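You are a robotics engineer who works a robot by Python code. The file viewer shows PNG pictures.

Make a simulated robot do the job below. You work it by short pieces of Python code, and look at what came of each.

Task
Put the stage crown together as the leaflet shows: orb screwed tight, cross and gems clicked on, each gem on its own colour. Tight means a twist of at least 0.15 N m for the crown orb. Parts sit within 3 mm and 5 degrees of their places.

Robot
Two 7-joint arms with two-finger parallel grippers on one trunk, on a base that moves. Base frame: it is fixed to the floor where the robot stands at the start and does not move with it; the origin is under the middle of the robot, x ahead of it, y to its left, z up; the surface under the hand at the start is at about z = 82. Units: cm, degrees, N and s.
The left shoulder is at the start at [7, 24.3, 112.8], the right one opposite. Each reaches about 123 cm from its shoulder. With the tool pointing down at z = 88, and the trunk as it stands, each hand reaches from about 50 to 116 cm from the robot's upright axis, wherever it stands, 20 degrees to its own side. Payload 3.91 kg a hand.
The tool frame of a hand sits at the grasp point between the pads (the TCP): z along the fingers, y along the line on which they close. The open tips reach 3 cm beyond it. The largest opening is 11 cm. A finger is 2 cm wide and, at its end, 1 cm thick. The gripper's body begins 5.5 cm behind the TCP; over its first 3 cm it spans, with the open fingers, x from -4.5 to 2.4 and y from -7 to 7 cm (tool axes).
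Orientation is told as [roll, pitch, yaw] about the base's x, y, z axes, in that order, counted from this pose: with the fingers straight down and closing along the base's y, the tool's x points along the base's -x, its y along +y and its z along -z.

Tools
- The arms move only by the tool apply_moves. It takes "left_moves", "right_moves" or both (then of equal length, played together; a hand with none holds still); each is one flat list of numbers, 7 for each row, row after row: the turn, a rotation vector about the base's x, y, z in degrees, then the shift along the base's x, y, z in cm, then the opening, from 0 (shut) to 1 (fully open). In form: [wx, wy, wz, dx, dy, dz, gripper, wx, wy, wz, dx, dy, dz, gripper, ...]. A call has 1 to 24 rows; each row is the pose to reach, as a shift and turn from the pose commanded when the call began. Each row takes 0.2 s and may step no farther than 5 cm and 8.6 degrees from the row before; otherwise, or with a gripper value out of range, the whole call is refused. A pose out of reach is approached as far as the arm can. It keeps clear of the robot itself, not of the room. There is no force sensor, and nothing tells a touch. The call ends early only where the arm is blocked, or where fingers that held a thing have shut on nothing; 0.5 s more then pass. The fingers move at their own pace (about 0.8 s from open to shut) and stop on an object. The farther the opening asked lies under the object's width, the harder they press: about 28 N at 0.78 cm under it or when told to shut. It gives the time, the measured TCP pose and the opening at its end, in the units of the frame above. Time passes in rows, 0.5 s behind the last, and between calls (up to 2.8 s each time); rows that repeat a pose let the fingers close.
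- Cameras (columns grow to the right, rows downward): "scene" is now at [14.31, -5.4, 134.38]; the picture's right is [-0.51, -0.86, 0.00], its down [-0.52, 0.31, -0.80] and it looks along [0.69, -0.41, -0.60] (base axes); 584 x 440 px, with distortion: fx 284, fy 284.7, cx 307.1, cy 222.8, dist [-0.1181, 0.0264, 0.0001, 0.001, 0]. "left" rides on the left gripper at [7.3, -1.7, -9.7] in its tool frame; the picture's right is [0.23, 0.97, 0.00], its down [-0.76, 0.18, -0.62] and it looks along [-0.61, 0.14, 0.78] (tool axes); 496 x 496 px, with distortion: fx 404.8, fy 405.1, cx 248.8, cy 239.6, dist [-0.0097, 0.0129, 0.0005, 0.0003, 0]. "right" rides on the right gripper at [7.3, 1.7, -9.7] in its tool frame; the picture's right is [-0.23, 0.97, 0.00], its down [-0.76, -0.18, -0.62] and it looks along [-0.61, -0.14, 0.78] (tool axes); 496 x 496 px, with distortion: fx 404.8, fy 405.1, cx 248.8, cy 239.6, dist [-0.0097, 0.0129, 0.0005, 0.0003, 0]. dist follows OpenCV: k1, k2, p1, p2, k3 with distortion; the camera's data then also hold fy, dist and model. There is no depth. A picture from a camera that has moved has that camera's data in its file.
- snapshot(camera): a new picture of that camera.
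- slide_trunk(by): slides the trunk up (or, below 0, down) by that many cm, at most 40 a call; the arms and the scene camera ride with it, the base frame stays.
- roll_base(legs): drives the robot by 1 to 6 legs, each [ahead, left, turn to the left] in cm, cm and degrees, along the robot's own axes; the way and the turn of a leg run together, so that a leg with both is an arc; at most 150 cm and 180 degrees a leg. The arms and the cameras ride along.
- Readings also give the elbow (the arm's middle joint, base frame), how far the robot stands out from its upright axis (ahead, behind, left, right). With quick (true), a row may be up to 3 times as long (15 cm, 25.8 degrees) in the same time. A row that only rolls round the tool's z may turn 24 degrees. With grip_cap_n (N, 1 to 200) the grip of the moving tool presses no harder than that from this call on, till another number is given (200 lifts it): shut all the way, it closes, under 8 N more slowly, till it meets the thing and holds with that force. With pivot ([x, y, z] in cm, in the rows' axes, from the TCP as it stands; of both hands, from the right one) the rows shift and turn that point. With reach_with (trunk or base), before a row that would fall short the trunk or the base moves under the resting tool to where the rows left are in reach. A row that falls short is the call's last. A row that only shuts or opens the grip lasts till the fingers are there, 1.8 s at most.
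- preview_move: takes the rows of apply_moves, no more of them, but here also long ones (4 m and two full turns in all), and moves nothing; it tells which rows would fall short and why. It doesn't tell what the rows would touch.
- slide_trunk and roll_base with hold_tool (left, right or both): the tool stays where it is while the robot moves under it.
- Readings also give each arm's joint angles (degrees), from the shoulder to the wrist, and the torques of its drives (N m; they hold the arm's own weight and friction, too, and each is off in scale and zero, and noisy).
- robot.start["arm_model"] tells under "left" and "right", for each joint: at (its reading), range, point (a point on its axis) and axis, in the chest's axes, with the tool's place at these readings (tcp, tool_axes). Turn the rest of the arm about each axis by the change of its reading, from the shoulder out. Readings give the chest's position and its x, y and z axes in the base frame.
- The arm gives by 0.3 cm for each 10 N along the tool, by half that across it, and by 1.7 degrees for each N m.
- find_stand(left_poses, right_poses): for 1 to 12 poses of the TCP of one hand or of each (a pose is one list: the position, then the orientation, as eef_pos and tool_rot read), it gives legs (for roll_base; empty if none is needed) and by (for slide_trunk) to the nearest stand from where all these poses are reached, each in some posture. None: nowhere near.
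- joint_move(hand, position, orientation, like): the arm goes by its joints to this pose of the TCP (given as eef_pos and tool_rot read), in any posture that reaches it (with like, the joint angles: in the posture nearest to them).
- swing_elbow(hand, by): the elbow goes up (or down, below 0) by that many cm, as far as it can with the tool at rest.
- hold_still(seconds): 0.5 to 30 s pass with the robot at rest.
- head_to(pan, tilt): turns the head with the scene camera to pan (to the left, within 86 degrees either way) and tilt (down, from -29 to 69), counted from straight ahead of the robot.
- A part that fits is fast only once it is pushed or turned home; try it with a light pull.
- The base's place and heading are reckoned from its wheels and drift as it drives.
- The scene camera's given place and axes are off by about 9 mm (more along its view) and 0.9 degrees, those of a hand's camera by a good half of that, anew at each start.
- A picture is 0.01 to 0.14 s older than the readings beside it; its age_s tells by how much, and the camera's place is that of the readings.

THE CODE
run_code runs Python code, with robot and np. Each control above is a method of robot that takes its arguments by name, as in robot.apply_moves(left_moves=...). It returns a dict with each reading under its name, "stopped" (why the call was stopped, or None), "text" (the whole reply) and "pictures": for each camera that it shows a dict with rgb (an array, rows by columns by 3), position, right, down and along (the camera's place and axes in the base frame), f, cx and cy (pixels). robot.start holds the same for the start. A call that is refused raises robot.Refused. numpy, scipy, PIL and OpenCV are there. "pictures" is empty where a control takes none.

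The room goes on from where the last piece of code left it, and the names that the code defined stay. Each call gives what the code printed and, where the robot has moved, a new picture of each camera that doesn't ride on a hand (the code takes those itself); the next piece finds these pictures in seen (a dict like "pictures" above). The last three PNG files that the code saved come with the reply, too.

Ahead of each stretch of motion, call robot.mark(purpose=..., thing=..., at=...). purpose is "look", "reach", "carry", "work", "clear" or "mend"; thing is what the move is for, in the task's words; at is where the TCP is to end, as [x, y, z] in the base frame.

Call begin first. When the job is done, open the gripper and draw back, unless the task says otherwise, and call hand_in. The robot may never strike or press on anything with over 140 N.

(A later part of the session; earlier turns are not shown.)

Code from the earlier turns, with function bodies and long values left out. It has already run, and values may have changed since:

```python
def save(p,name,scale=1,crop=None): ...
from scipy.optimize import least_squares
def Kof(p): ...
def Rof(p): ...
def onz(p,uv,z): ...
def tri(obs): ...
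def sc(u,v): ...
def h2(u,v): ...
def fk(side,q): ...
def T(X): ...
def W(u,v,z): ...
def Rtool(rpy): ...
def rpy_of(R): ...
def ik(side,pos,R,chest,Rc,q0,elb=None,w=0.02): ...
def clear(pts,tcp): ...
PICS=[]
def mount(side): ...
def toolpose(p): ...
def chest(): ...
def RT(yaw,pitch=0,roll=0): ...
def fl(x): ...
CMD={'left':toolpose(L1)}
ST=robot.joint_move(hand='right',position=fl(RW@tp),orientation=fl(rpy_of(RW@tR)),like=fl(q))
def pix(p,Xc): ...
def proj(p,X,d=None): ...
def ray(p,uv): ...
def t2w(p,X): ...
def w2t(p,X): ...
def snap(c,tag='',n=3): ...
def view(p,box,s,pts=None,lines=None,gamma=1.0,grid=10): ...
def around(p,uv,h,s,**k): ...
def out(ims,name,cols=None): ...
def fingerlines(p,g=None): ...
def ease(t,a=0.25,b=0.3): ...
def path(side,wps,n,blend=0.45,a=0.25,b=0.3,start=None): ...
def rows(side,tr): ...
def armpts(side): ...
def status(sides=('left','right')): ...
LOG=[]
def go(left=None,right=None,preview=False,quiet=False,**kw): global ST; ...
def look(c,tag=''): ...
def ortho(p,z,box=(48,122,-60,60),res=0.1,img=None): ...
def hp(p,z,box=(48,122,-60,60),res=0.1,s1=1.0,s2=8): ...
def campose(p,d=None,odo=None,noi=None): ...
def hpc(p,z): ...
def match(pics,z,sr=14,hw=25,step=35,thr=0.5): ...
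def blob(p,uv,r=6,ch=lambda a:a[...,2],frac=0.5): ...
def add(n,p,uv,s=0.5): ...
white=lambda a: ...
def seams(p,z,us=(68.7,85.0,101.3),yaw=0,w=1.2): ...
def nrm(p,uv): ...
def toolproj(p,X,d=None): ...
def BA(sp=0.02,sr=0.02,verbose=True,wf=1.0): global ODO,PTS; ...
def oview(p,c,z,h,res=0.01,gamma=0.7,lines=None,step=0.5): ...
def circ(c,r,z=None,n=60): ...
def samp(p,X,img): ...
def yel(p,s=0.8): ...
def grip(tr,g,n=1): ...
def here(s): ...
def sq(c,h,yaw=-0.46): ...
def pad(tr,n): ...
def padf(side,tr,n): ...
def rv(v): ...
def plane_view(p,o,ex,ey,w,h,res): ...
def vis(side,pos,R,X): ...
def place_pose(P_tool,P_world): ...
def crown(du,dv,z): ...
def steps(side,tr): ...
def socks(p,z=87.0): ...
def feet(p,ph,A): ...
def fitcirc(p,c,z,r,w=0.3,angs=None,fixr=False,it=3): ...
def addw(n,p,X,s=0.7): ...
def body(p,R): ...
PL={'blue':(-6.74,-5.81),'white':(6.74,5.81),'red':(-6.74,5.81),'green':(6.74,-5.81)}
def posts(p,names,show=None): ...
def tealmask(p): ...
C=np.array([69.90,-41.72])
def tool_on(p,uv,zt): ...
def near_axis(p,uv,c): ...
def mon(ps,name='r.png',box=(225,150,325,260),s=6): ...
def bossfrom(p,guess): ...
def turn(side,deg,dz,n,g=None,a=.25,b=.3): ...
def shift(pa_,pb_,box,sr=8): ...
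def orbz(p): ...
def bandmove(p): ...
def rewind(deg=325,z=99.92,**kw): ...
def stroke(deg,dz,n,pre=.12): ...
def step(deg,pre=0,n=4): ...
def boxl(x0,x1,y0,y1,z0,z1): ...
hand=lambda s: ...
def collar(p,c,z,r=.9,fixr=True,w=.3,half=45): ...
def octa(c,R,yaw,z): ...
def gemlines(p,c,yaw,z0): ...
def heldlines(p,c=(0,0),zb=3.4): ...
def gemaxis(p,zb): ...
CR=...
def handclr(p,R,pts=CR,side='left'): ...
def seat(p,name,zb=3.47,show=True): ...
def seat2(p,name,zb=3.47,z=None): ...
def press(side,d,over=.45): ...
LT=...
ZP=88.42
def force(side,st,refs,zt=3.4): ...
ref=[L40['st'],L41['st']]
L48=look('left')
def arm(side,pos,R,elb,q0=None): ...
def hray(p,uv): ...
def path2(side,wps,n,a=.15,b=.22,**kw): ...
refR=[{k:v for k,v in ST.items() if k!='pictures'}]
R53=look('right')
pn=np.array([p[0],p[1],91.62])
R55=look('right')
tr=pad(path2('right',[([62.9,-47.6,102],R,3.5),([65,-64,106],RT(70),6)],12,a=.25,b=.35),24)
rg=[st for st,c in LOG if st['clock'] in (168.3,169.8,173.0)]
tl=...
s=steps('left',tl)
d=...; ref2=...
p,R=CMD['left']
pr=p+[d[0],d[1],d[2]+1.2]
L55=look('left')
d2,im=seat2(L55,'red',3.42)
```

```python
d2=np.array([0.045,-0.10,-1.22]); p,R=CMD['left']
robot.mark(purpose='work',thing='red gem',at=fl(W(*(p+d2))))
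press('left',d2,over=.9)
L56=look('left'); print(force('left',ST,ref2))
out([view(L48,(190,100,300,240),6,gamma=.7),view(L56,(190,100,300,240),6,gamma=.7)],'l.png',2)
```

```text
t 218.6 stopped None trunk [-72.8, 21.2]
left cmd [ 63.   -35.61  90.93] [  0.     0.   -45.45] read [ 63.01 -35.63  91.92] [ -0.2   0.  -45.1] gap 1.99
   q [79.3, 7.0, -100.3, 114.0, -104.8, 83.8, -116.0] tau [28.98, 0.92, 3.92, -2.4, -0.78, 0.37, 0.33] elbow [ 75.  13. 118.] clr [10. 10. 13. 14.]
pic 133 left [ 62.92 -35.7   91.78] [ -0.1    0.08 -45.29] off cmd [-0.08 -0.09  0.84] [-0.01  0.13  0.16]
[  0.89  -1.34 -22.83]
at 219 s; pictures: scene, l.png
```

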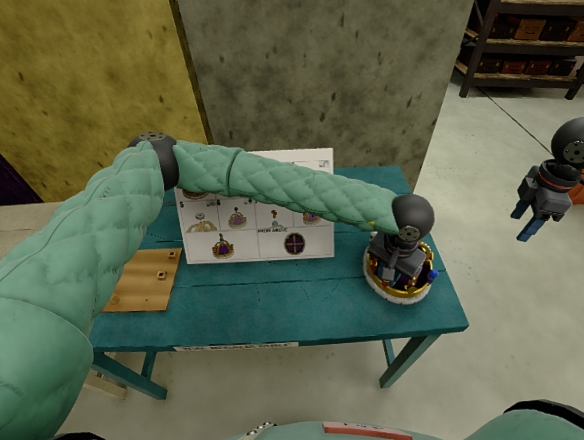

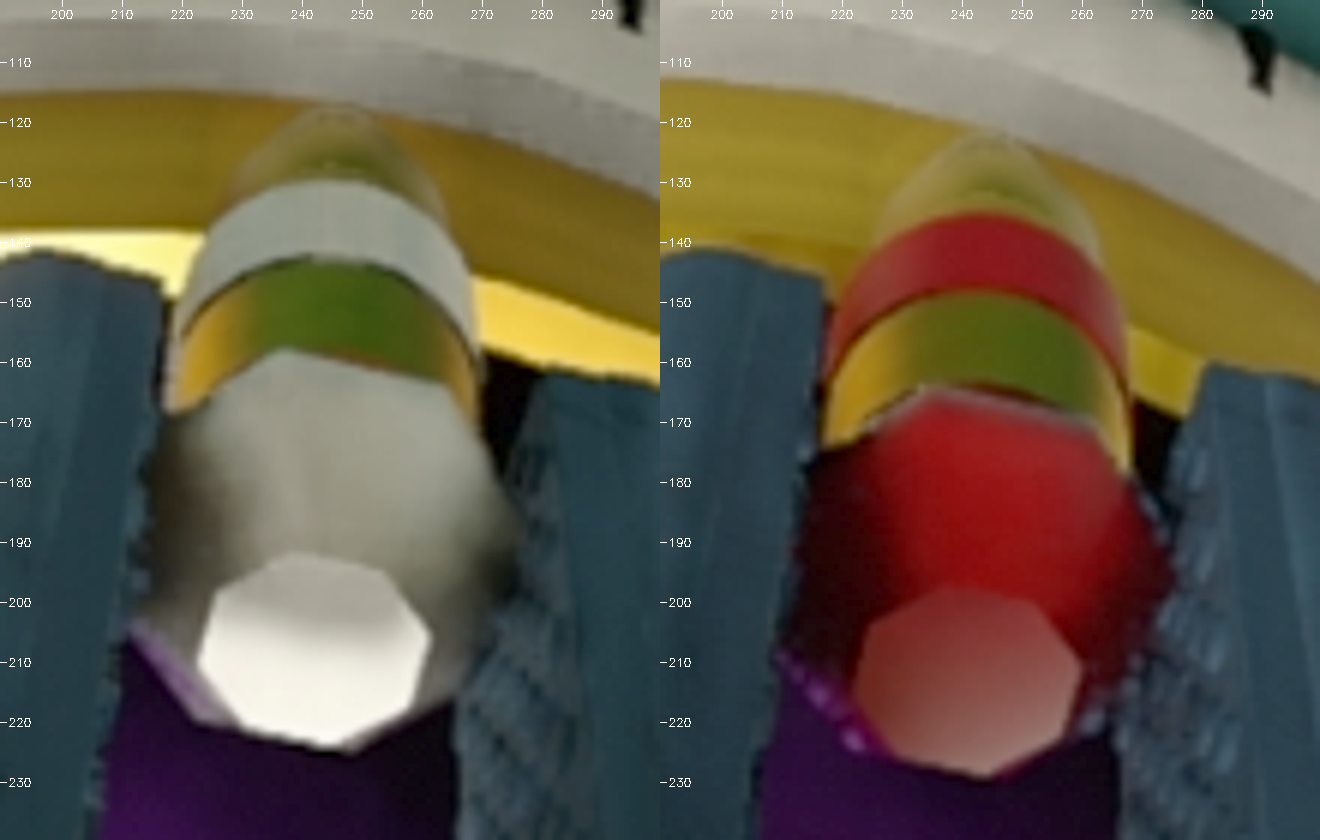

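```python
p,R=CMD['left']; q=np.array([p[0],p[1],92.04])
robot.mark(purpose='work',thing='red gem',at=fl(W(*q)))
go(left=[(p+(q-p)*k,R,0) for k in (.33,.68,.9,1)])
L57=look('left'); print(shift(L56,L57,(215,117,275,145)),shift(L56,L57,(225,155,265,230)),force('left',ST,ref2))
out([view(L56,(190,100,300,240),6,gamma=.7),view(L57,(190,100,300,240),6,gamma=.7)],'l.png',2)
```

```text
t 219.8 stopped None trunk [-72.8, 21.2]
left cmd [ 63.   -35.61  92.04] [  0.     0.   -45.45] read [ 62.94 -35.71  92.16] [ -0.1   0.1 -45.1] gap 1.99
   q [79.6, 7.1, -100.2, 114.4, -104.6, 83.9, -115.8] tau [36.69, -0.04, 15.22, 1.02, -0.42, 0.72, 0.22] elbow [ 75.  12. 118.] clr [10. 10. 13. 14.]
pic 134 left [ 63.03 -35.79  91.99] [ -0.04   0.1  -45.3 ] off cmd [ 0.03 -0.18 -0.05] [0.04 0.1  0.15]
[-0.5  -3.12  0.99] [0.   0.   0.99] [-0.27  0.67  0.34]
at 220 s; pictures: scene, l.png
```

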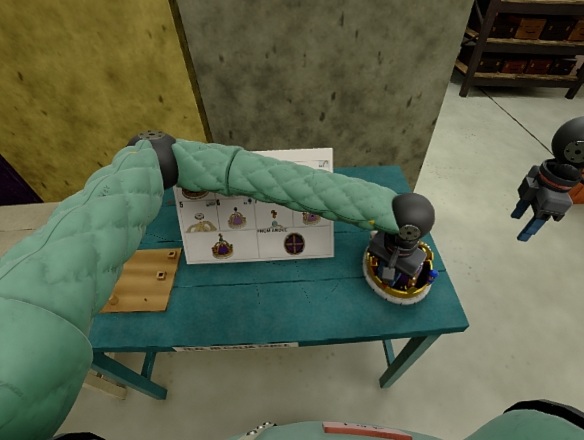

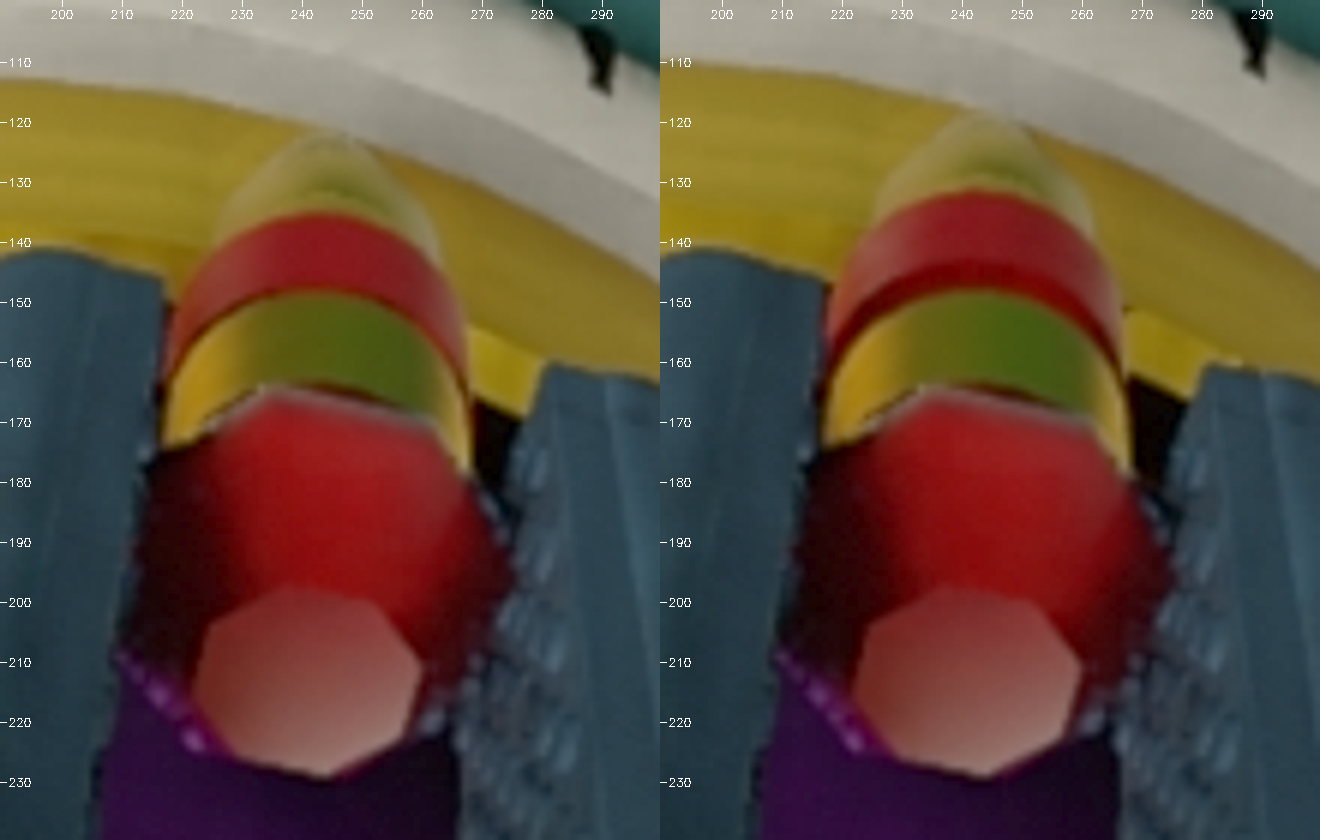

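```python
p,R=CMD['left']
robot.mark(purpose='work',thing='red gem',at=fl(W(p[0],p[1],94.3)))
go(left=[(np.array([p[0],p[1],z]),R,0) for z in (92.5,93.3,94.0,94.3)],quiet=True)
L58=look('left'); d2,im=seat2(L58,'red',3.42)
if np.hypot(d2[0],d2[1])<0.16:
    robot.mark(purpose='work',thing='red gem',at=fl(W(p[0],p[1],91.8)))
    go(left=[(np.array([p[0],p[1],z]),R,0) for z in (93.9,93.3,92.8,92.35,91.9,91.5,91.15,90.95,90.85)])
    L59=look('left'); print(shift(L56,L59,(215,117,275,145)),force('left',ST,ref2))
    out([im,view(L59,(190,100,300,240),6,gamma=.7)],'l.png',2)
else: out([im],'l.png',1)
```

```text
pic 135 left [ 62.98 -35.62  94.19] [  0.02   0.12 -45.32] off cmd [-0.02 -0.01 -0.11] [0.1  0.07 0.13]
seat [ 62.99 -35.72  88.42] 0.78 gem [-0.03 -0.02  3.42] 0.82 [ 62.98 -35.65  90.77] d [ 0.01 -0.07 -2.35]
t 222.8 stopped None trunk [-72.8, 21.2]
left cmd [ 63.   -35.61  90.85] [  0.     0.   -45.45] read [ 62.93 -35.74  91.87] [ -0.1   0.  -45.1] gap 1.99
   q [79.4, 7.0, -100.4, 114.0, -104.7, 83.7, -116.0] tau [27.82, 1.08, 4.12, -2.43, -1.11, 0.21, 0.31] elbow [ 75.  13. 118.] clr [10. 10. 12. 14.]
pic 136 left [ 63.04 -35.7   91.75] [ -0.03   0.06 -45.31] off cmd [ 0.05 -0.09  0.9 ] [0.03 0.07 0.14]
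[-0.12  0.    1.  ] [  1.65  -2.49 -24.1 ]
at 223 s; pictures: scene, l.png
```

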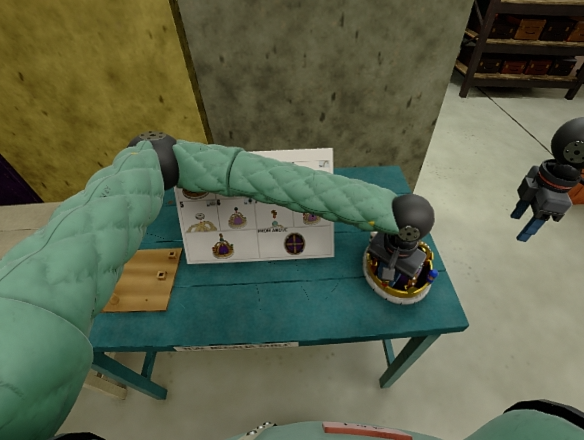

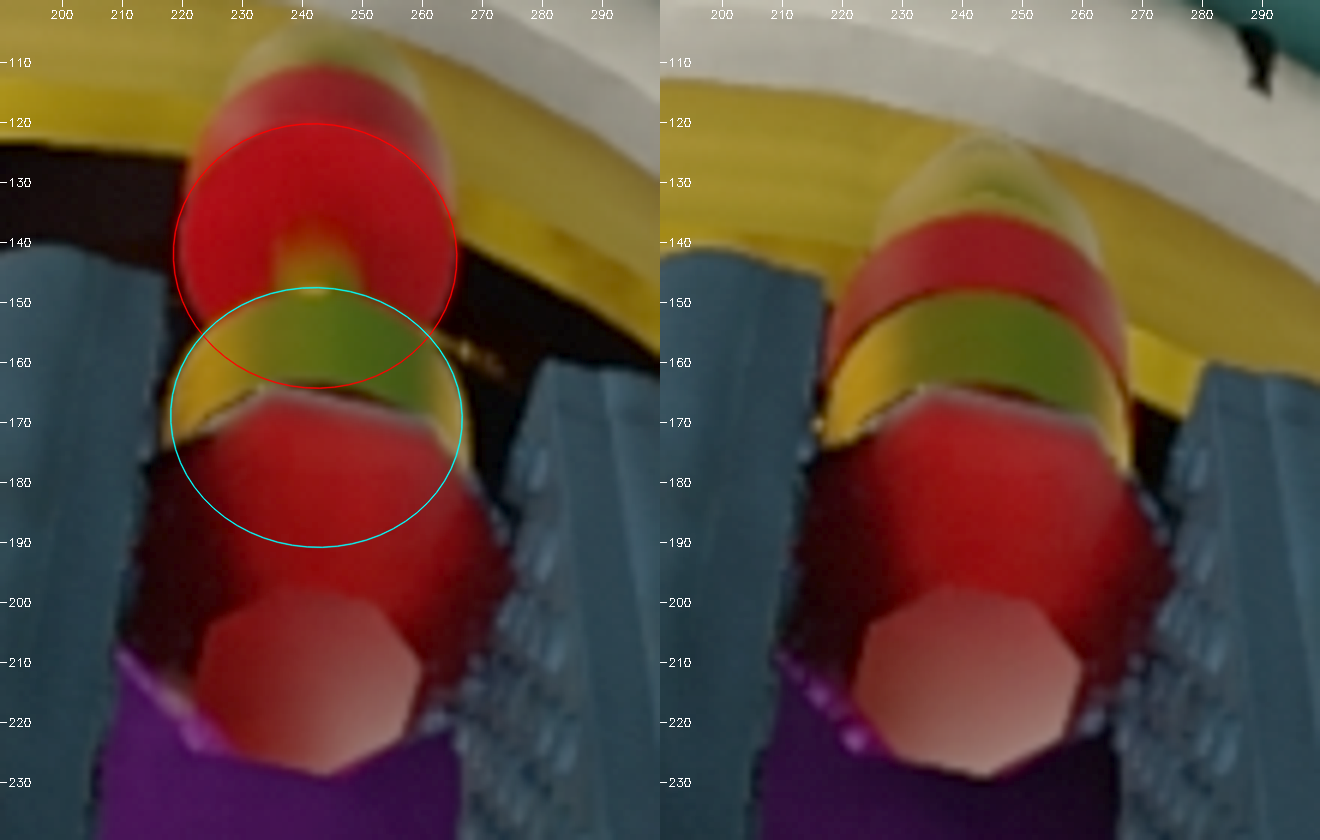

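```python
p,R=CMD['left']; q=np.array([p[0],p[1],92.02])
robot.mark(purpose='work',thing='red gem',at=fl(W(*q)))
go(left=[(p+(q-p)*k,R,0) for k in (.33,.68,.9,1)])
L60=look('left'); print(shift(L59,L60,(215,117,275,145)),shift(L59,L60,(225,155,265,230)),force('left',ST,ref2))
out([view(L59,(190,100,300,240),6,gamma=.7),view(L60,(190,100,300,240),6,gamma=.7)],'l.png',2)
```

```text
t 224.0 stopped None trunk [-72.8, 21.2]
left cmd [ 63.   -35.61  92.02] [  0.     0.   -45.45] read [ 62.98 -35.79  92.11] [ -0.1   0.1 -45.1] gap 1.99
   q [79.7, 7.1, -100.3, 114.4, -104.5, 83.8, -115.8] tau [36.8, 0.88, 14.97, 0.58, -0.37, 0.54, 0.17] elbow [ 75.  13. 118.] clr [10. 10. 12. 14.]
pic 137 left [ 62.9  -35.74  92.04] [ -0.03   0.17 -45.24] off cmd [-0.1  -0.12  0.02] [0.1  0.14 0.21]
[-0.38 -3.12  0.99] [0.   0.   0.99] [-0.23  0.25 -0.41]
at 224 s; pictures: scene, l.png
```

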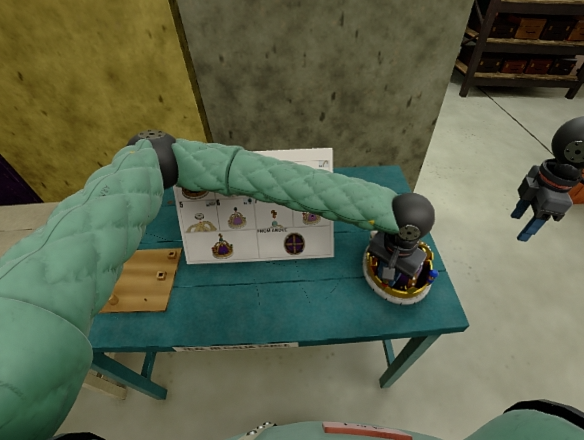

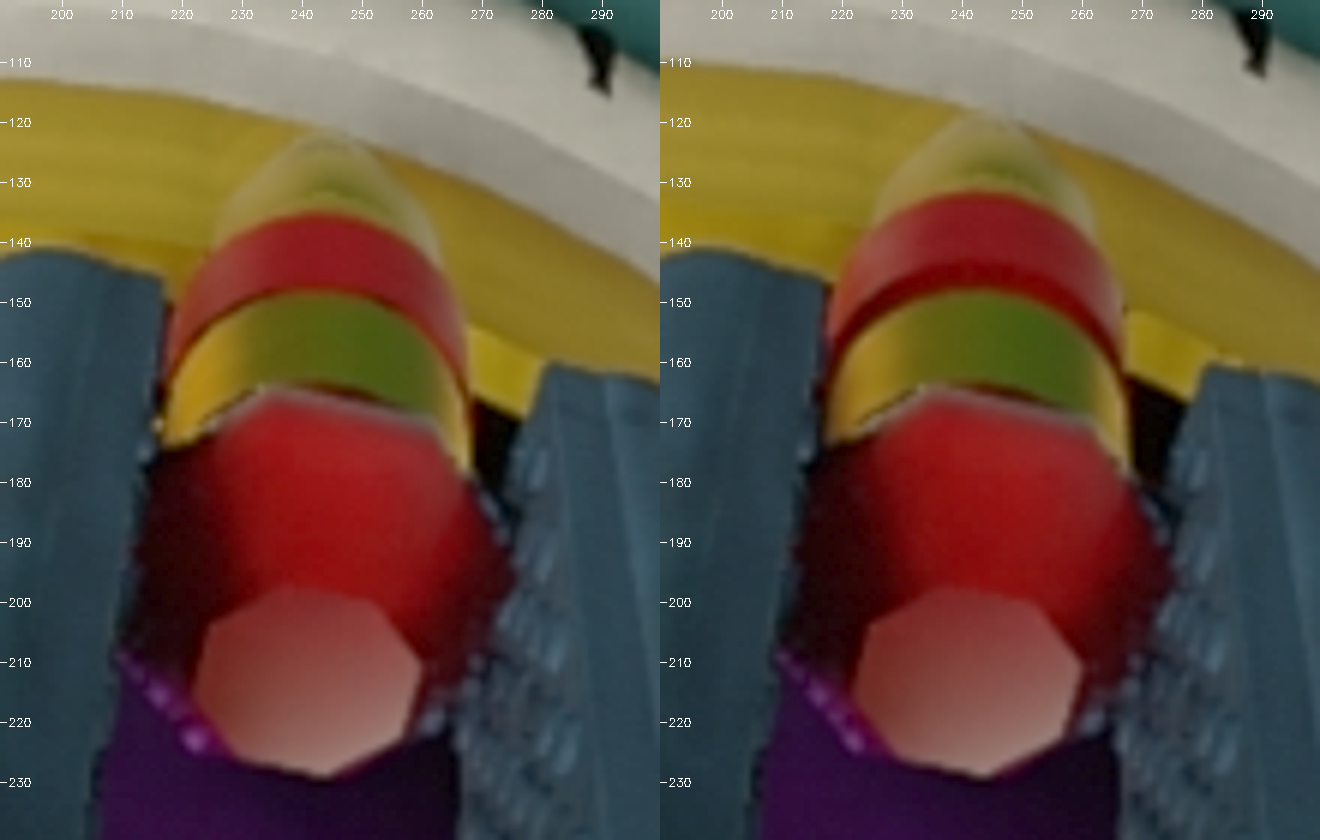

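```python
p,R=CMD['left']
robot.mark(purpose='work',thing='red gem',at=fl(W(p[0],p[1],91.8)))
go(left=[(np.array([p[0],p[1],z]),R,0) for z in (92.5,93.3,94.0,94.3,94.3,93.9,93.3,92.8,92.35,91.9,91.5,91.15,90.9,90.8)],quiet=True)
L61=look('left'); print(shift(L59,L61,(215,117,275,145)),force('left',ST,ref2))
robot.mark(purpose='work',thing='red gem',at=fl(W(p[0],p[1],91.91)))
go(left=[(np.array([p[0],p[1],z]),R,0) for z in (91.15,91.5,91.72,91.84,91.91)],quiet=True)
L62=look('left'); print(shift(L61,L62,(215,117,275,145)),shift(L61,L62,(225,155,265,230)),force('left',ST,ref2))
out([view(L61,(190,100,300,240),6,gamma=.7),view(L62,(190,100,300,240),6,gamma=.7)],'l.png',2)
```

```text
pic 138 left [ 62.92 -35.74  91.69] [ -0.1    0.21 -45.27] off cmd [-0.07 -0.13  0.89] [0.08 0.22 0.18]
[-0.25  0.12  1.  ] [  4.91  -3.39 -26.  ]
pic 139 left [ 62.89 -35.66  91.71] [  0.04   0.15 -45.37] off cmd [-0.11 -0.04 -0.2 ] [0.14 0.08 0.08]
[0. 0. 1.] [0.   0.12 1.  ] [ 2.22 -0.2   3.83]
at 228 s; pictures: scene, l.png
```

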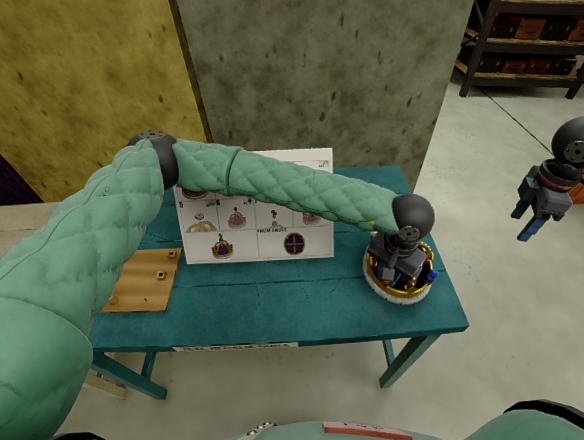

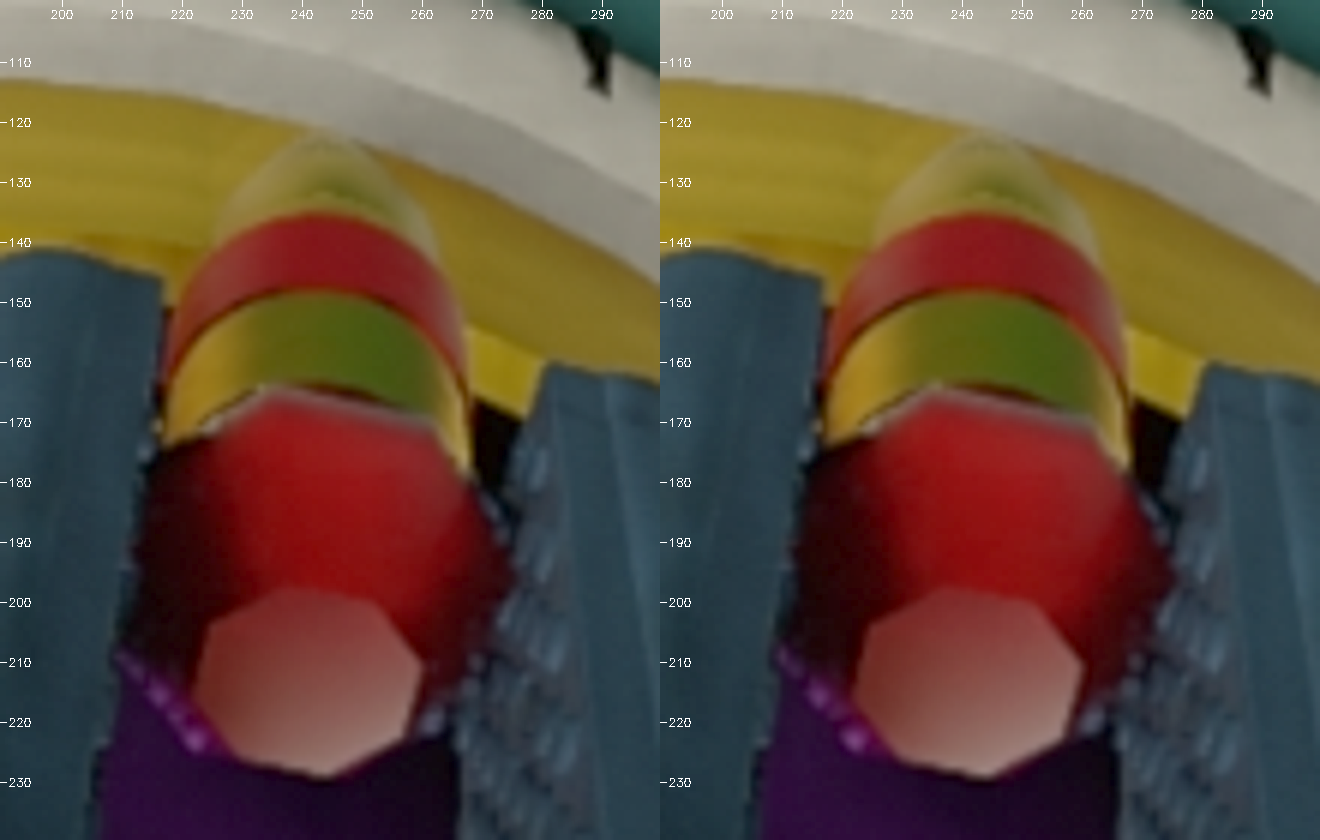

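```python
p,R=CMD['left']; q=p+[-0.04,0.0,0.0]
go(left=[(q,R,0)],quiet=True)
L63=look('left'); print(shift(L61,L63,(215,117,275,145)),shift(L61,L63,(225,155,265,230)),force('left',ST,ref2))
print(ST['left_joint torques'],[r['left_joint torques'] for r in ref2])
out([view(L61,(190,100,300,240),6,gamma=.7),view(L63,(190,100,300,240),6,gamma=.7)],'l.png',2)
```

```text
pic 140 left [ 62.9  -35.64  91.71] [  0.04   0.16 -45.33] off cmd [-0.06 -0.03 -0.2 ] [0.14 0.08 0.12]
[0. 0. 1.] [0.   0.12 1.  ] [ 2.17 -0.43  3.8 ]
[39.44, 1.01, 17.42, 0.2, -0.99, 0.6, 0.26] [[36.82, -0.54, 15.24, 0.67, -0.63, 0.59, 0.19], [36.91, 0.32, 15.03, 1.47, -0.47, 0.58, 0.33]]
at 229 s; pictures: scene, l.png
```

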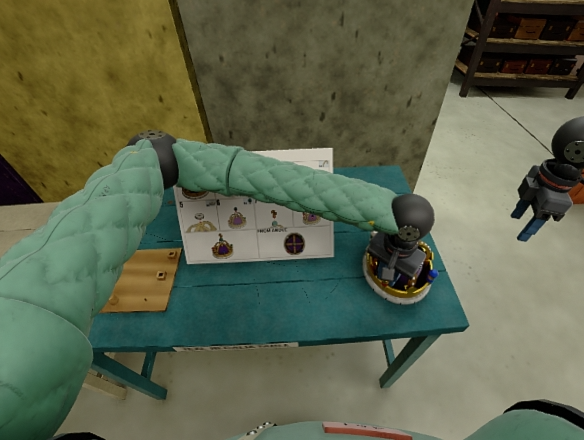

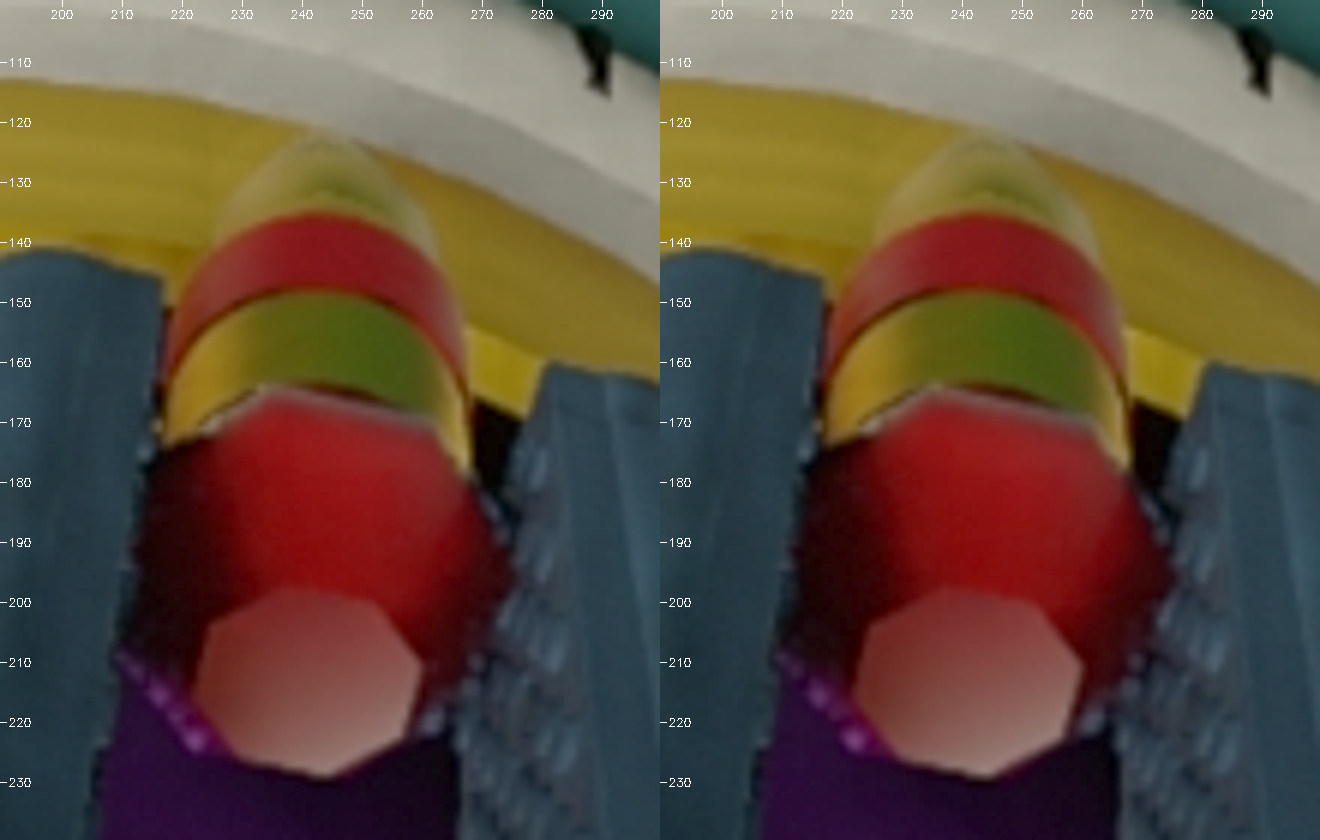

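```python
print(ST['text'][:400])
print([(st['clock'],round(c['left'][0][2],2)) for st,c in LOG[-9:]])
print({k:v for k,v in L63.items() if k!='rgb'})
r=robot.snapshot(camera='left'); print(r['text'][:700], r.get('clock'))
for p in PICS[100:]:
    if p.get('cam',p.get('c'))=='left':
        x,R=toolpose(p); print(p['i'],x,p.get('age_s'),p.get('clock'))
```

```text
clock: 228.5
left_eef_pos: [43.13, -58.25, 91.78]
left_tool_rot: [-0.1, 0.1, -69.2]
left_finger_gap: 1.99
left_joint angles: [79.6, 7.1, -100.5, 114.2, -104.6, 83.6, -115.8]
left_joint torques: [39.44, 1.01, 17.42, 0.2, -0.99, 0.6, 0.26]
left_elbow: [73.89, -19.1, 117.61]
right_eef_pos: [33.13, -85.08, 105.93]
right_tool_rot: [0.1, -0.1, 46.1]
right_finger_gap: 5.8
right_joint angles: [73.4, 91.9,
[(217.0, np.float64(93.05)), (218.6, np.float64(90.93)), (219.8, np.float64(92.04)), (220.9, np.float64(94.3)), (222.8, np.float64(90.85)), (224.0, np.float64(92.02)), (226.9, np.float64(90.8)), (228.2, np.float64(91.91)), (228.5, np.float64(91.91))]
{'position': array([ 38.8 , -51.94, 101.43]), 'right': array([0.83, 0.56, 0.  ]), 'down': array([ 0.44, -0.65,  0.62]), 'along': array([ 0.35, -0.52, -0.78]), 'f': 404.8, 'cx': 248.8, 'cy': 239.6, 'fy': 405.1, 'dist': array([-0.01,  0.01,  0.  ,  0.  ,  0.  ]), 'model': 'radial', 'age_s': 0.09, 'cam': 'left', 'tag': '', 'st': {'stopped': None, 'clock': 228.5, 'left_eef_pos': [43.13, -58.25, 91.78], 'left_tool_rot': [-0.1, 0.1, -69.2], 'left_finger_gap': 1.99, 'left_joint angles': [79.6, 7.1, -100.5, 114.2, -104.6, 83.6, -115.8], 'left_joint torques': [39.44, 1.01, 17.42, 0.2, -0.99, 0.6, 0.26], 'left_elbow': [73.89, -19.1, 117.61], 'right_eef_pos': [33.13, -85.08, 105.93], 'right_tool_rot': [0.1, -0.1, 46.1], 'right_finger_gap': 5.8, 'right_joint angles': [73.4, 91.9, -77.0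, 132.0, 87.6, -86.8, -30.5], 'right_joint torques': [14.54, 8.12, 14.67, 4.12, -0.37, 0.06, -0.48], 'right_elbow': [-16.43, -93.98, 128.58], "left joints allow a turn about the tool's z of": [50.0, -300.0], 'trunk travel left (down, up)': [-72.8, 21.2], 'robot x, y, heading': [8.09, -18.63, -24.5], 'stands out': [69.5, 27.0, 35.0, 87.4], 'chest position': [8.48, -19.9, 128.23], 'chest axes': [[0.9102, -0.4141, -0.0073], [0.4142, 0.9102, 0.005], [0.0045, -0.0076, 1.0]], 'head pan, tilt': [-3.1, 48.0]}, 'i': 140}
taken None
101 [64.52 13.87 94.01] 0.11 None
103 [63.66 14.31 85.6 ] 0.116 None
104 [ 76.72 -36.27  96.32] 0.094 None
106 [ 76.61 -35.77  93.  ] 0.098 None
108 [ 76.78 -35.89  91.84] 0.102 None
110 [ 76.57 -35.77  92.27] 0.121 None
112 [ 76.68 -35.87  91.71] 0.108 None
114 [ 76.62 -35.9   91.73] 0.11 None
116 [ 76.62 -35.91  91.89] 0.095 None
117 [ 76.56 -35.86  94.3 ] 0.114 None
118 [ 76.59 -35.81  91.72] 0.119 None
119 [ 76.6  -35.81  91.72] 0.122 None
120 [ 76.6  -35.81  91.72] 0.122 None
121 [ 76.61 -35.86  91.99] 0.09 None
123 [111.21  16.36  94.47] 0.119 None
125 [110.24  16.51  85.6 ] 0.108 None
130 [ 63.24 -36.06  96.29] 0.111 None
132 [ 63.04 -35.54  93.09] 0.097 None
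133 [ 62.92 -35.7   91.78] 0.101 None
134 [ 63.03 -35.79  91.99] 0.104 None
135 [ 62.98 -35.62  94.19] 0.106 None
136 [ 63.04 -35.7   91.75] 0.11 None
137 [ 62.9  -35.74  92.04] 0.113 None
138 [ 62.92 -35.74  91.69] 0.12 None
139 [ 62.89 -35.66  91.71] 0.09 None
140 [ 62.9  -35.64  91.71] 0.09 None
at 229 s; pictures: none, as the robot has not moved
```

```python
def wait(t):
    global ST
    ST=robot.hold_still(seconds=t); LOG.append(({k:v for k,v in ST.items() if k!='pictures'},dict(CMD))); print('t',ST['clock'])
wait(.5)
L64=look('left'); print(shift(L61,L64,(215,117,275,145)),shift(L61,L64,(225,155,265,230)),force('left',ST,ref2))
print(ST['left_joint torques'])
out([view(L61,(190,100,300,240),6,gamma=.7),view(L64,(190,100,300,240),6,gamma=.7)],'l.png',2)
```

```text
t 229.0
pic 141 left [ 62.9  -35.64  91.71] [  0.04   0.17 -45.31] off cmd [-0.06 -0.02 -0.2 ] [0.15 0.09 0.14]
[0. 0. 1.] [0.   0.12 1.  ] [ 1.62 -0.05  5.23]
[40.53, 0.36, 17.51, 0.7, -0.85, 0.64, 0.25]
at 229 s; pictures: scene, l.png
```

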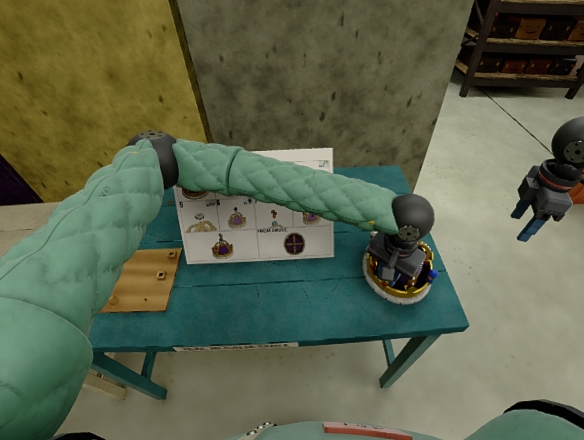

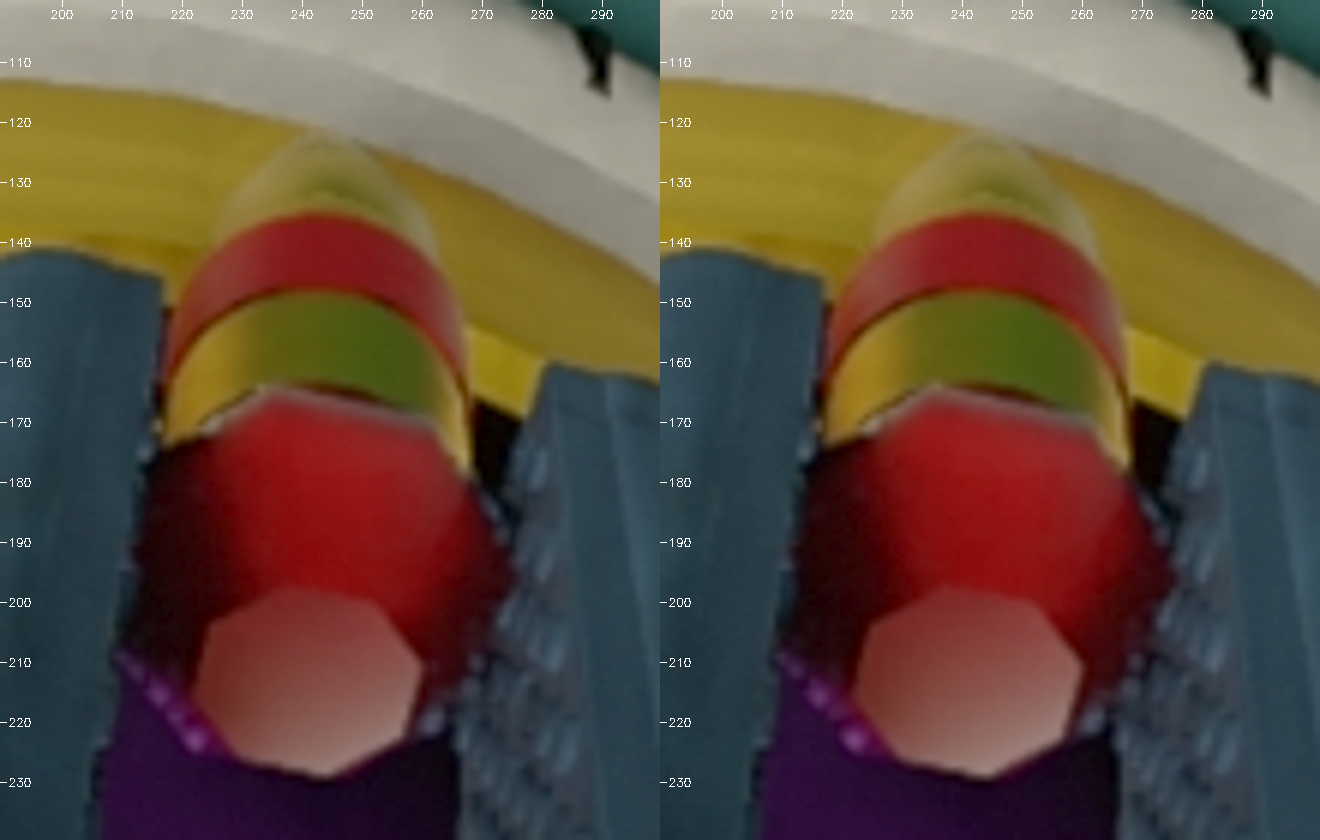

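```python
def lk(pa,pb,box):
    x0,y0,x1,y1=box; A=pa['rgb'].astype(np.float32);B=pb['rgb'].astype(np.float32)
    from scipy.ndimage import map_coordinates,gaussian_filter
    A=gaussian_filter(A,(.7,.7,0));B=gaussian_filter(B,(.7,.7,0))
    yy,xx=np.mgrid[y0:y1,x0:x1]; a=A[y0:y1,x0:x1].reshape(-1,3); a=a-a.mean(0)
    Bs=B[y0-12:y1+12,x0-12:x1+12].astype(float)
    def res(s):
        b=np.stack([map_coordinates(Bs[...,k],[yy-y0+12+s[1],xx-x0+12+s[0]],order=3,mode='nearest') for k in range(3)],-1).reshape(-1,3); b=b-b.mean(0)
        g=(a*b).sum(0)/(b*b).sum(0); return (a-g*b).ravel()
    s0=shift(pa,pb,box)[:2]
    return least_squares(res,s0+.01,diff_step=None,loss='soft_l1',f_scale=3).x
print([(p['i'],p['cam'],toolpose(p)[0].round(2)) for p in PICS[88:100] if p['cam']=='left'])
def rel(a,b,dy=0):
    return [lk(a,b,bx).round(2) for bx in ((200,95+dy,300,112+dy),(228,120+dy,262,139+dy),(226,153+dy,262,170+dy),(222,205+dy,264,230+dy))]
print('ring, seat, collar top, gem top')
for n,i in (('w press1',108),('w freed',110),('w press2',112),('w held2',114),('w freed2',116),('w held3',119),('w released',121)): print(n,*rel(PICS[118],PICS[i]))
for n,i in (('b held',128),('b released',129)): print(n,*rel(PICS[127],PICS[i],10))
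for n,i in (('r press1',133),('r freed',134),('r press2',136),('r freed2',137),('r held',139),('r held',141)): print(n,*rel(PICS[138],PICS[i],5))
```

```text
[(89, 'left', array([ 64.1 , -14.65,  85.67])), (91, 'left', array([ 76.51, -47.58,  96.26])), (93, 'left', array([ 76.61, -47.59,  92.93])), (95, 'left', array([ 76.62, -47.57,  92.01])), (97, 'left', array([ 76.76, -47.61,  91.97]))]
ring, seat, collar top, gem top
w press1 [0.43 0.34] [0.18 0.07] [ 0.03 -0.1 ] [-0.07 -0.01]
w freed [ 0.25 -2.98] [ 0.86 -4.07] [0.31 0.02] [-0.08  0.01]
w press2 [-0.02  0.11] [0.01 0.02] [-0.01 -0.01] [0.03 0.02]
w held2 [0.16 0.27] [0.29 0.06] [0.02 0.  ] [0.02 0.01]
w freed2 [-0.59 -1.8 ] [-0.74 -2.42] [0.   0.02] [0.01 0.02]
w held3 [ 0.15 -0.1 ] [ 0.08 -0.05] [0.04 0.06] [0.03 0.03]
w released [-0.7  -0.37] [-0.62 -0.52] [-0.78  0.15] [-0.5  -0.03]
b held [-0.61  0.02] [-0.21  0.08] [-0.04  0.32] [-0.22  0.64]
b released [-1.12 -0.6 ] [-0.49 -0.54] [-0.47 -0.34] [-0.4  -0.03]
r press1 [ 0.44 -0.09] [ 0.22 -0.08] [ 0.05 -0.03] [-0.08 -0.03]
r freed [-0.6  -2.97] [-0.17 -3.44] [-0.04 -0.06] [-0.16 -0.03]
r press2 [ 0.33 -0.08] [ 0.16 -0.06] [-0.02 -0.02] [-0.09 -0.03]
r freed2 [-0.4  -2.94] [ 0.01 -3.38] [-0.   -0.03] [-0.14 -0.02]
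r held [ 0.14 -0.  ] [-0.04  0.  ] [0.02 0.05] [-0.08  0.11]
r held [ 0.05 -0.03] [0.   0.03] [-0.03  0.04] [-0.08  0.11]
at 229 s; pictures: none, as the robot has not moved
```

```python
def hop(pn,tgt,y0,y1,n=17):
    c=np.array(C[:2]); a0=np.arctan2(*(pn[:2]-c)[::-1]); a1=np.arctan2(*(np.array(tgt[:2])-c)[::-1]); a1=a0+(a1-a0)%(2*np.pi)
    on=lambda k,r,z:[*(c+r*np.array([np.cos(a0+(a1-a0)*k),np.sin(a0+(a1-a0)*k)])),z]
    Y=lambda k:RT(y0+(y1-y0)*k)
    wps=[(on(0,9.3,97),Y(0),3.8),(on(.3,10.6,98.5),Y(.3),4),(on(.7,10.6,98.5),Y(.7),4),(on(1,9.3,97),Y(1),4),(tgt,Y(1),4)]
    return [(pn,Y(0),0),(pn,Y(0),3.5)]+path2('left',wps,n,a=.15,b=.25,start=(pn,Y(0),3.5))
p,R=CMD['left']; pn=np.array([p[0],p[1],91.76])
tb=np.array([63.05,-47.35,91.85])
tl=hop(pn,tb,-45.45,44.55)
print(steps('left',tl))
def segd(a,b,X):
    t=np.clip((X-a)@(b-a)/((b-a)@(b-a)),0,1); return np.linalg.norm(X-a-t[:,None]*(b-a),axis=1).min()
for a in tl+[(np.array([76.67,-47.54,91.9]),RT(134.55),0)]:
    q0=np.array(ST['left_joint angles']); q0[6]=0
    q,e,pts,cl=arm('left',a[0],a[1],118,q0)
    print(a[0].round(1),rpy_of(a[1]).round(0),handclr(a[0],a[1]),q.round(0),pts[3].round(0),cl.round(0),round(segd(pts[4],pts[5],CR),1))
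go(left=tl,preview=True)
```

```text
(np.float64(2.7209443791445933), np.float64(7.848932164087051))
[ 63.  -35.6  91.8] [  0.   0. -45.] 2.7 [  80.    7. -101.  113. -104.   83. -117.] [ 75.  12. 118.] [10. 10. 12. 14.] 10.1
[ 63.  -35.6  91.8] [  0.   0. -45.] 2.7 [  80.    7. -101.  113. -104.   83. -117.] [ 75.  12. 118.] [10. 10. 12. 14.] 10.1
[ 63.  -35.6  92.7] [  0.   0. -45.] 2.7 [  80.    7. -100.  114. -104.   84. -117.] [ 75.  12. 118.] [10. 10. 12. 14.] 10.7
[ 62.9 -35.6  95.4] [  0.   0. -45.] 3.4 [  79.    7.  -97.  115. -103.   87. -117.] [ 75.  13. 118.] [11. 11. 13. 15.] 12.6
[ 62.2 -36.3  97.2] [  0.   0. -40.] 3.7 [  79.    7.  -95.  115. -102.   89. -111.] [ 75.  12. 118.] [10. 10. 13. 17.] 14.2
[ 61.4 -37.   97.7] [  0.   0. -32.] 4.2 [  79.    6.  -95.  115. -102.   89. -102.] [ 75.  11. 118.] [10. 10. 14. 18.] 14.9
[ 60.5 -38.   98.1] [  0.   0. -25.] 4.8 [  79.    4.  -94.  115. -102.   90.  -93.] [ 75.  10. 118.] [10. 10. 14. 19.] 15.5
[ 60.  -39.1  98.4] [  0.   0. -17.] 5.2 [  79.    3.  -94.  114. -102.   90.  -84.] [ 75.   8. 118.] [10. 10. 14. 21.] 15.7
[ 59.8 -40.2  98.5] [ 0.  0. -9.] 5.5 [  79.    2.  -94.  113. -102.   90.  -76.] [ 75.   7. 118.] [10. 10. 14. 21.] 15.7
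[ 59.7 -41.5  98.5] [ 0.  0. -1.] 5.7 [  79.    0.  -94.  112. -101.   90.  -69.] [ 75.   6. 118.] [10. 10. 14. 22.] 15.4
[ 59.7 -42.7  98.5] [0. 0. 7.] 5.5 [  79.   -1.  -94.  111. -101.   90.  -61.] [ 75.   5. 118.] [11. 11. 14. 23.] 15.2
[ 59.9 -43.9  98.4] [ 0.  0. 15.] 5.3 [  79.   -2.  -94.  109. -101.   90.  -53.] [ 75.   4. 118.] [11. 11. 14. 23.] 14.8
[ 60.3 -45.   98.2] [ 0.  0. 23.] 4.9 [  79.   -3.  -94.  107. -101.   90.  -46.] [ 75.   3. 118.] [11. 11. 14. 24.] 14.3
[ 61.1 -46.   97.8] [ 0.  0. 30.] 4.3 [  79.   -4.  -94.  105. -101.   89.  -39.] [ 75.   2. 118.] [11. 11. 14. 24.] 13.5
[ 61.9 -46.8  97.3] [ 0.  0. 38.] 3.8 [  79.   -4.  -95.  104. -101.   89.  -33.] [ 75.   2. 118.] [11. 11. 14. 23.] 12.8
[ 62.5 -47.3  96.5] [ 0.  0. 45.] 3.5 [  79.   -5.  -95.  102. -101.   88.  -27.] [ 75.   1. 118.] [11. 11. 14. 23.] 12.0
[ 62.9 -47.5  93.9] [ 0.  0. 45.] 2.6 [  79.   -5.  -98.  101. -102.   85.  -28.] [ 75.   1. 118.] [11. 11. 13. 22.] 9.9
[ 63.  -47.4  92.4] [ 0.  0. 45.] 2.4 [  80.   -5. -100.  101. -102.   83.  -28.] [ 75.   1. 118.] [11. 11. 13. 21.] 8.7
[ 63.  -47.4  91.8] [ 0.  0. 45.] 2.4 [  80.   -5. -100.  100. -102.   83.  -28.] [ 75.   1. 118.] [11. 11. 13. 21.] 8.3
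[ 76.7 -47.5  91.9] [  0.   0. 135.] 2.4 [  79.   -4.  -98.   86. -100.   83.   47.] [ 75.   2. 118.] [11.  7.  8. 16.] 9.5
every row is in reach
at 229 s; pictures: scene
```

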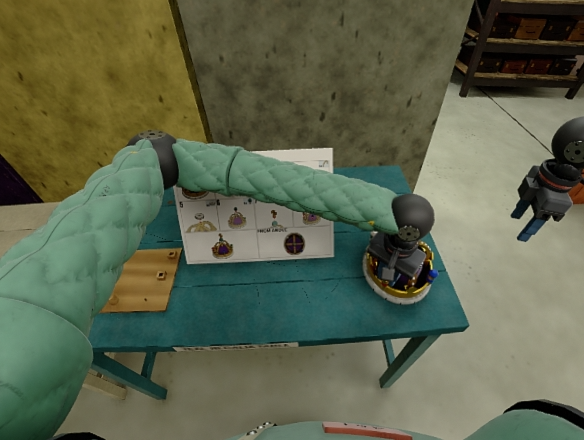

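```python
pts=np.array([crown(0,0,105),crown(0,0,96),crown(0,-11,82.2),crown(*PL['blue'],90),crown(*PL['green'],90),crown(*PL['white'],90),crown(*PL['red'],90)])
for pos,yaw,pit in (([66,-78,103],84,-35),([66,-78,103],84,-45),([66,-80,106],84,-40),([62,-78,104],78,-40)):
    pos=np.array(pos,float); R=RT(yaw,pit)
    print(pos,yaw,pit,vis('right',pos,R,pts).tolist(),arm('right',pos,R,125)[:2])
tr=pad(path2('right',[([66,-78,103],RT(84,-38),11)],12,a=.25,b=.35),len(tl))
print(steps('right',tr))
go(left=tl,right=tr,preview=True)
```

```text
[ 66. -78. 103.] 84 -35 [[310.0, 341.0], [297.0, 265.0], [257.0, 117.0], [340.0, 188.0], [222.0, 216.0], [250.0, 241.0], [346.0, 220.0]] (array([ 104.18,  100.64, -112.44,  108.63,  119.64,  -75.87,  -82.33]), np.float64(7.875734182870158e-05))
[ 66. -78. 103.] 84 -45 [[300.0, 286.0], [287.0, 212.0], [245.0, 59.0], [331.0, 135.0], [211.0, 164.0], [240.0, 186.0], [336.0, 164.0]] (array([ 103.45,  100.65, -113.95,  105.61,  130.38,  -75.09,  -88.82]), np.float64(9.291944027133035e-05))
[ 66. -80. 106.] 84 -40 [[303.0, 288.0], [291.0, 218.0], [252.0, 74.0], [331.0, 143.0], [219.0, 171.0], [246.0, 197.0], [338.0, 176.0]] (array([ 104.5 ,  101.22, -110.14,  105.46,  125.61,  -79.49,  -85.17]), np.float64(8.210849182980396e-05))
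[ 62. -78. 104.] 78 -40 [[303.0, 305.0], [290.0, 231.0], [239.0, 88.0], [326.0, 155.0], [214.0, 187.0], [250.0, 208.0], [343.0, 184.0]] (array([  99.53,  106.47, -107.87,  112.11,  123.8 ,  -73.09,  -80.66]), np.float64(7.542365582982427e-05))
(np.float64(1.7086547731437474), np.float64(4.810400768458869))
every row is in reach
at 229 s; pictures: scene
```

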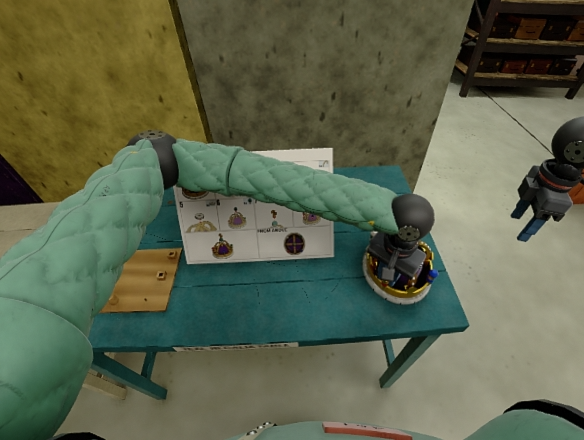

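```python
tr=here('right')*3+path2('right',[([73,-78,103],RT(93,-42),11)],13,a=.25,b=.35); tr=pad(tr,len(tl))
print(steps('right',tr),arm('right',tr[-1][0],tr[-1][1],126)[2][3])
robot.mark(purpose='reach',thing='blue gem',at=fl(W(*tb)))
go(left=tl,right=tr)
ref3=[{k:v for k,v in ST.items() if k!='pictures'}]
L65=look('left'); R57=look('right'); print(gemaxis(L65,3.42))
out([view(R57,(0,0,496,496),2,gamma=.7),view(L65,(165,100,325,260),6,gamma=.7)],'l.png',2)
```

```text
(np.float64(1.802331809544709), np.float64(5.2345482035516895)) [ 24.73 -92.78 127.48]
t 233.5 stopped None trunk [-72.8, 21.2]
left cmd [ 63.05 -47.35  91.85] [ 0.    0.   44.55] read [ 63.08 -47.32  91.76] [ 0.1 -0.1 44.5] gap 3.96
   q [73.9, -4.2, -95.3, 101.7, -107.0, 89.2, -28.2] tau [36.9, -4.0, 15.52, 2.36, -0.6, 0.51, 0.34] elbow [ 74.   2. 113.] clr [ 9.  9. 12. 21.]
right cmd [ 73. -78. 103.] [ -0. -42.  93.] read [ 73.02 -77.99 103.07] [  0.3 -42.2  92.8] gap 11.0
   q [69.5, 91.3, -80.7, 98.9, 131.4, -78.8, -94.5] tau [17.16, 12.39, 17.42, 3.79, 0.26, -0.07, -0.2] elbow [ 24. -93. 128.] clr [68. 79. 62. 51.]
pic 142 left [ 63.07 -47.31  91.59] [ 0.01 -0.05 44.48] off cmd [ 0.02  0.04 -0.26] [ 0.04 -0.03 -0.07]
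pic 143 right [ 72.91 -78.17 103.21] [  0.17 -42.27  92.97] off cmd [-0.09 -0.17  0.21] [0.26 0.14 0.08]
(array([ 0.19, -0.11,  3.42]), np.float64(0.9142857142857143))
at 233 s; pictures: scene, l.png
```

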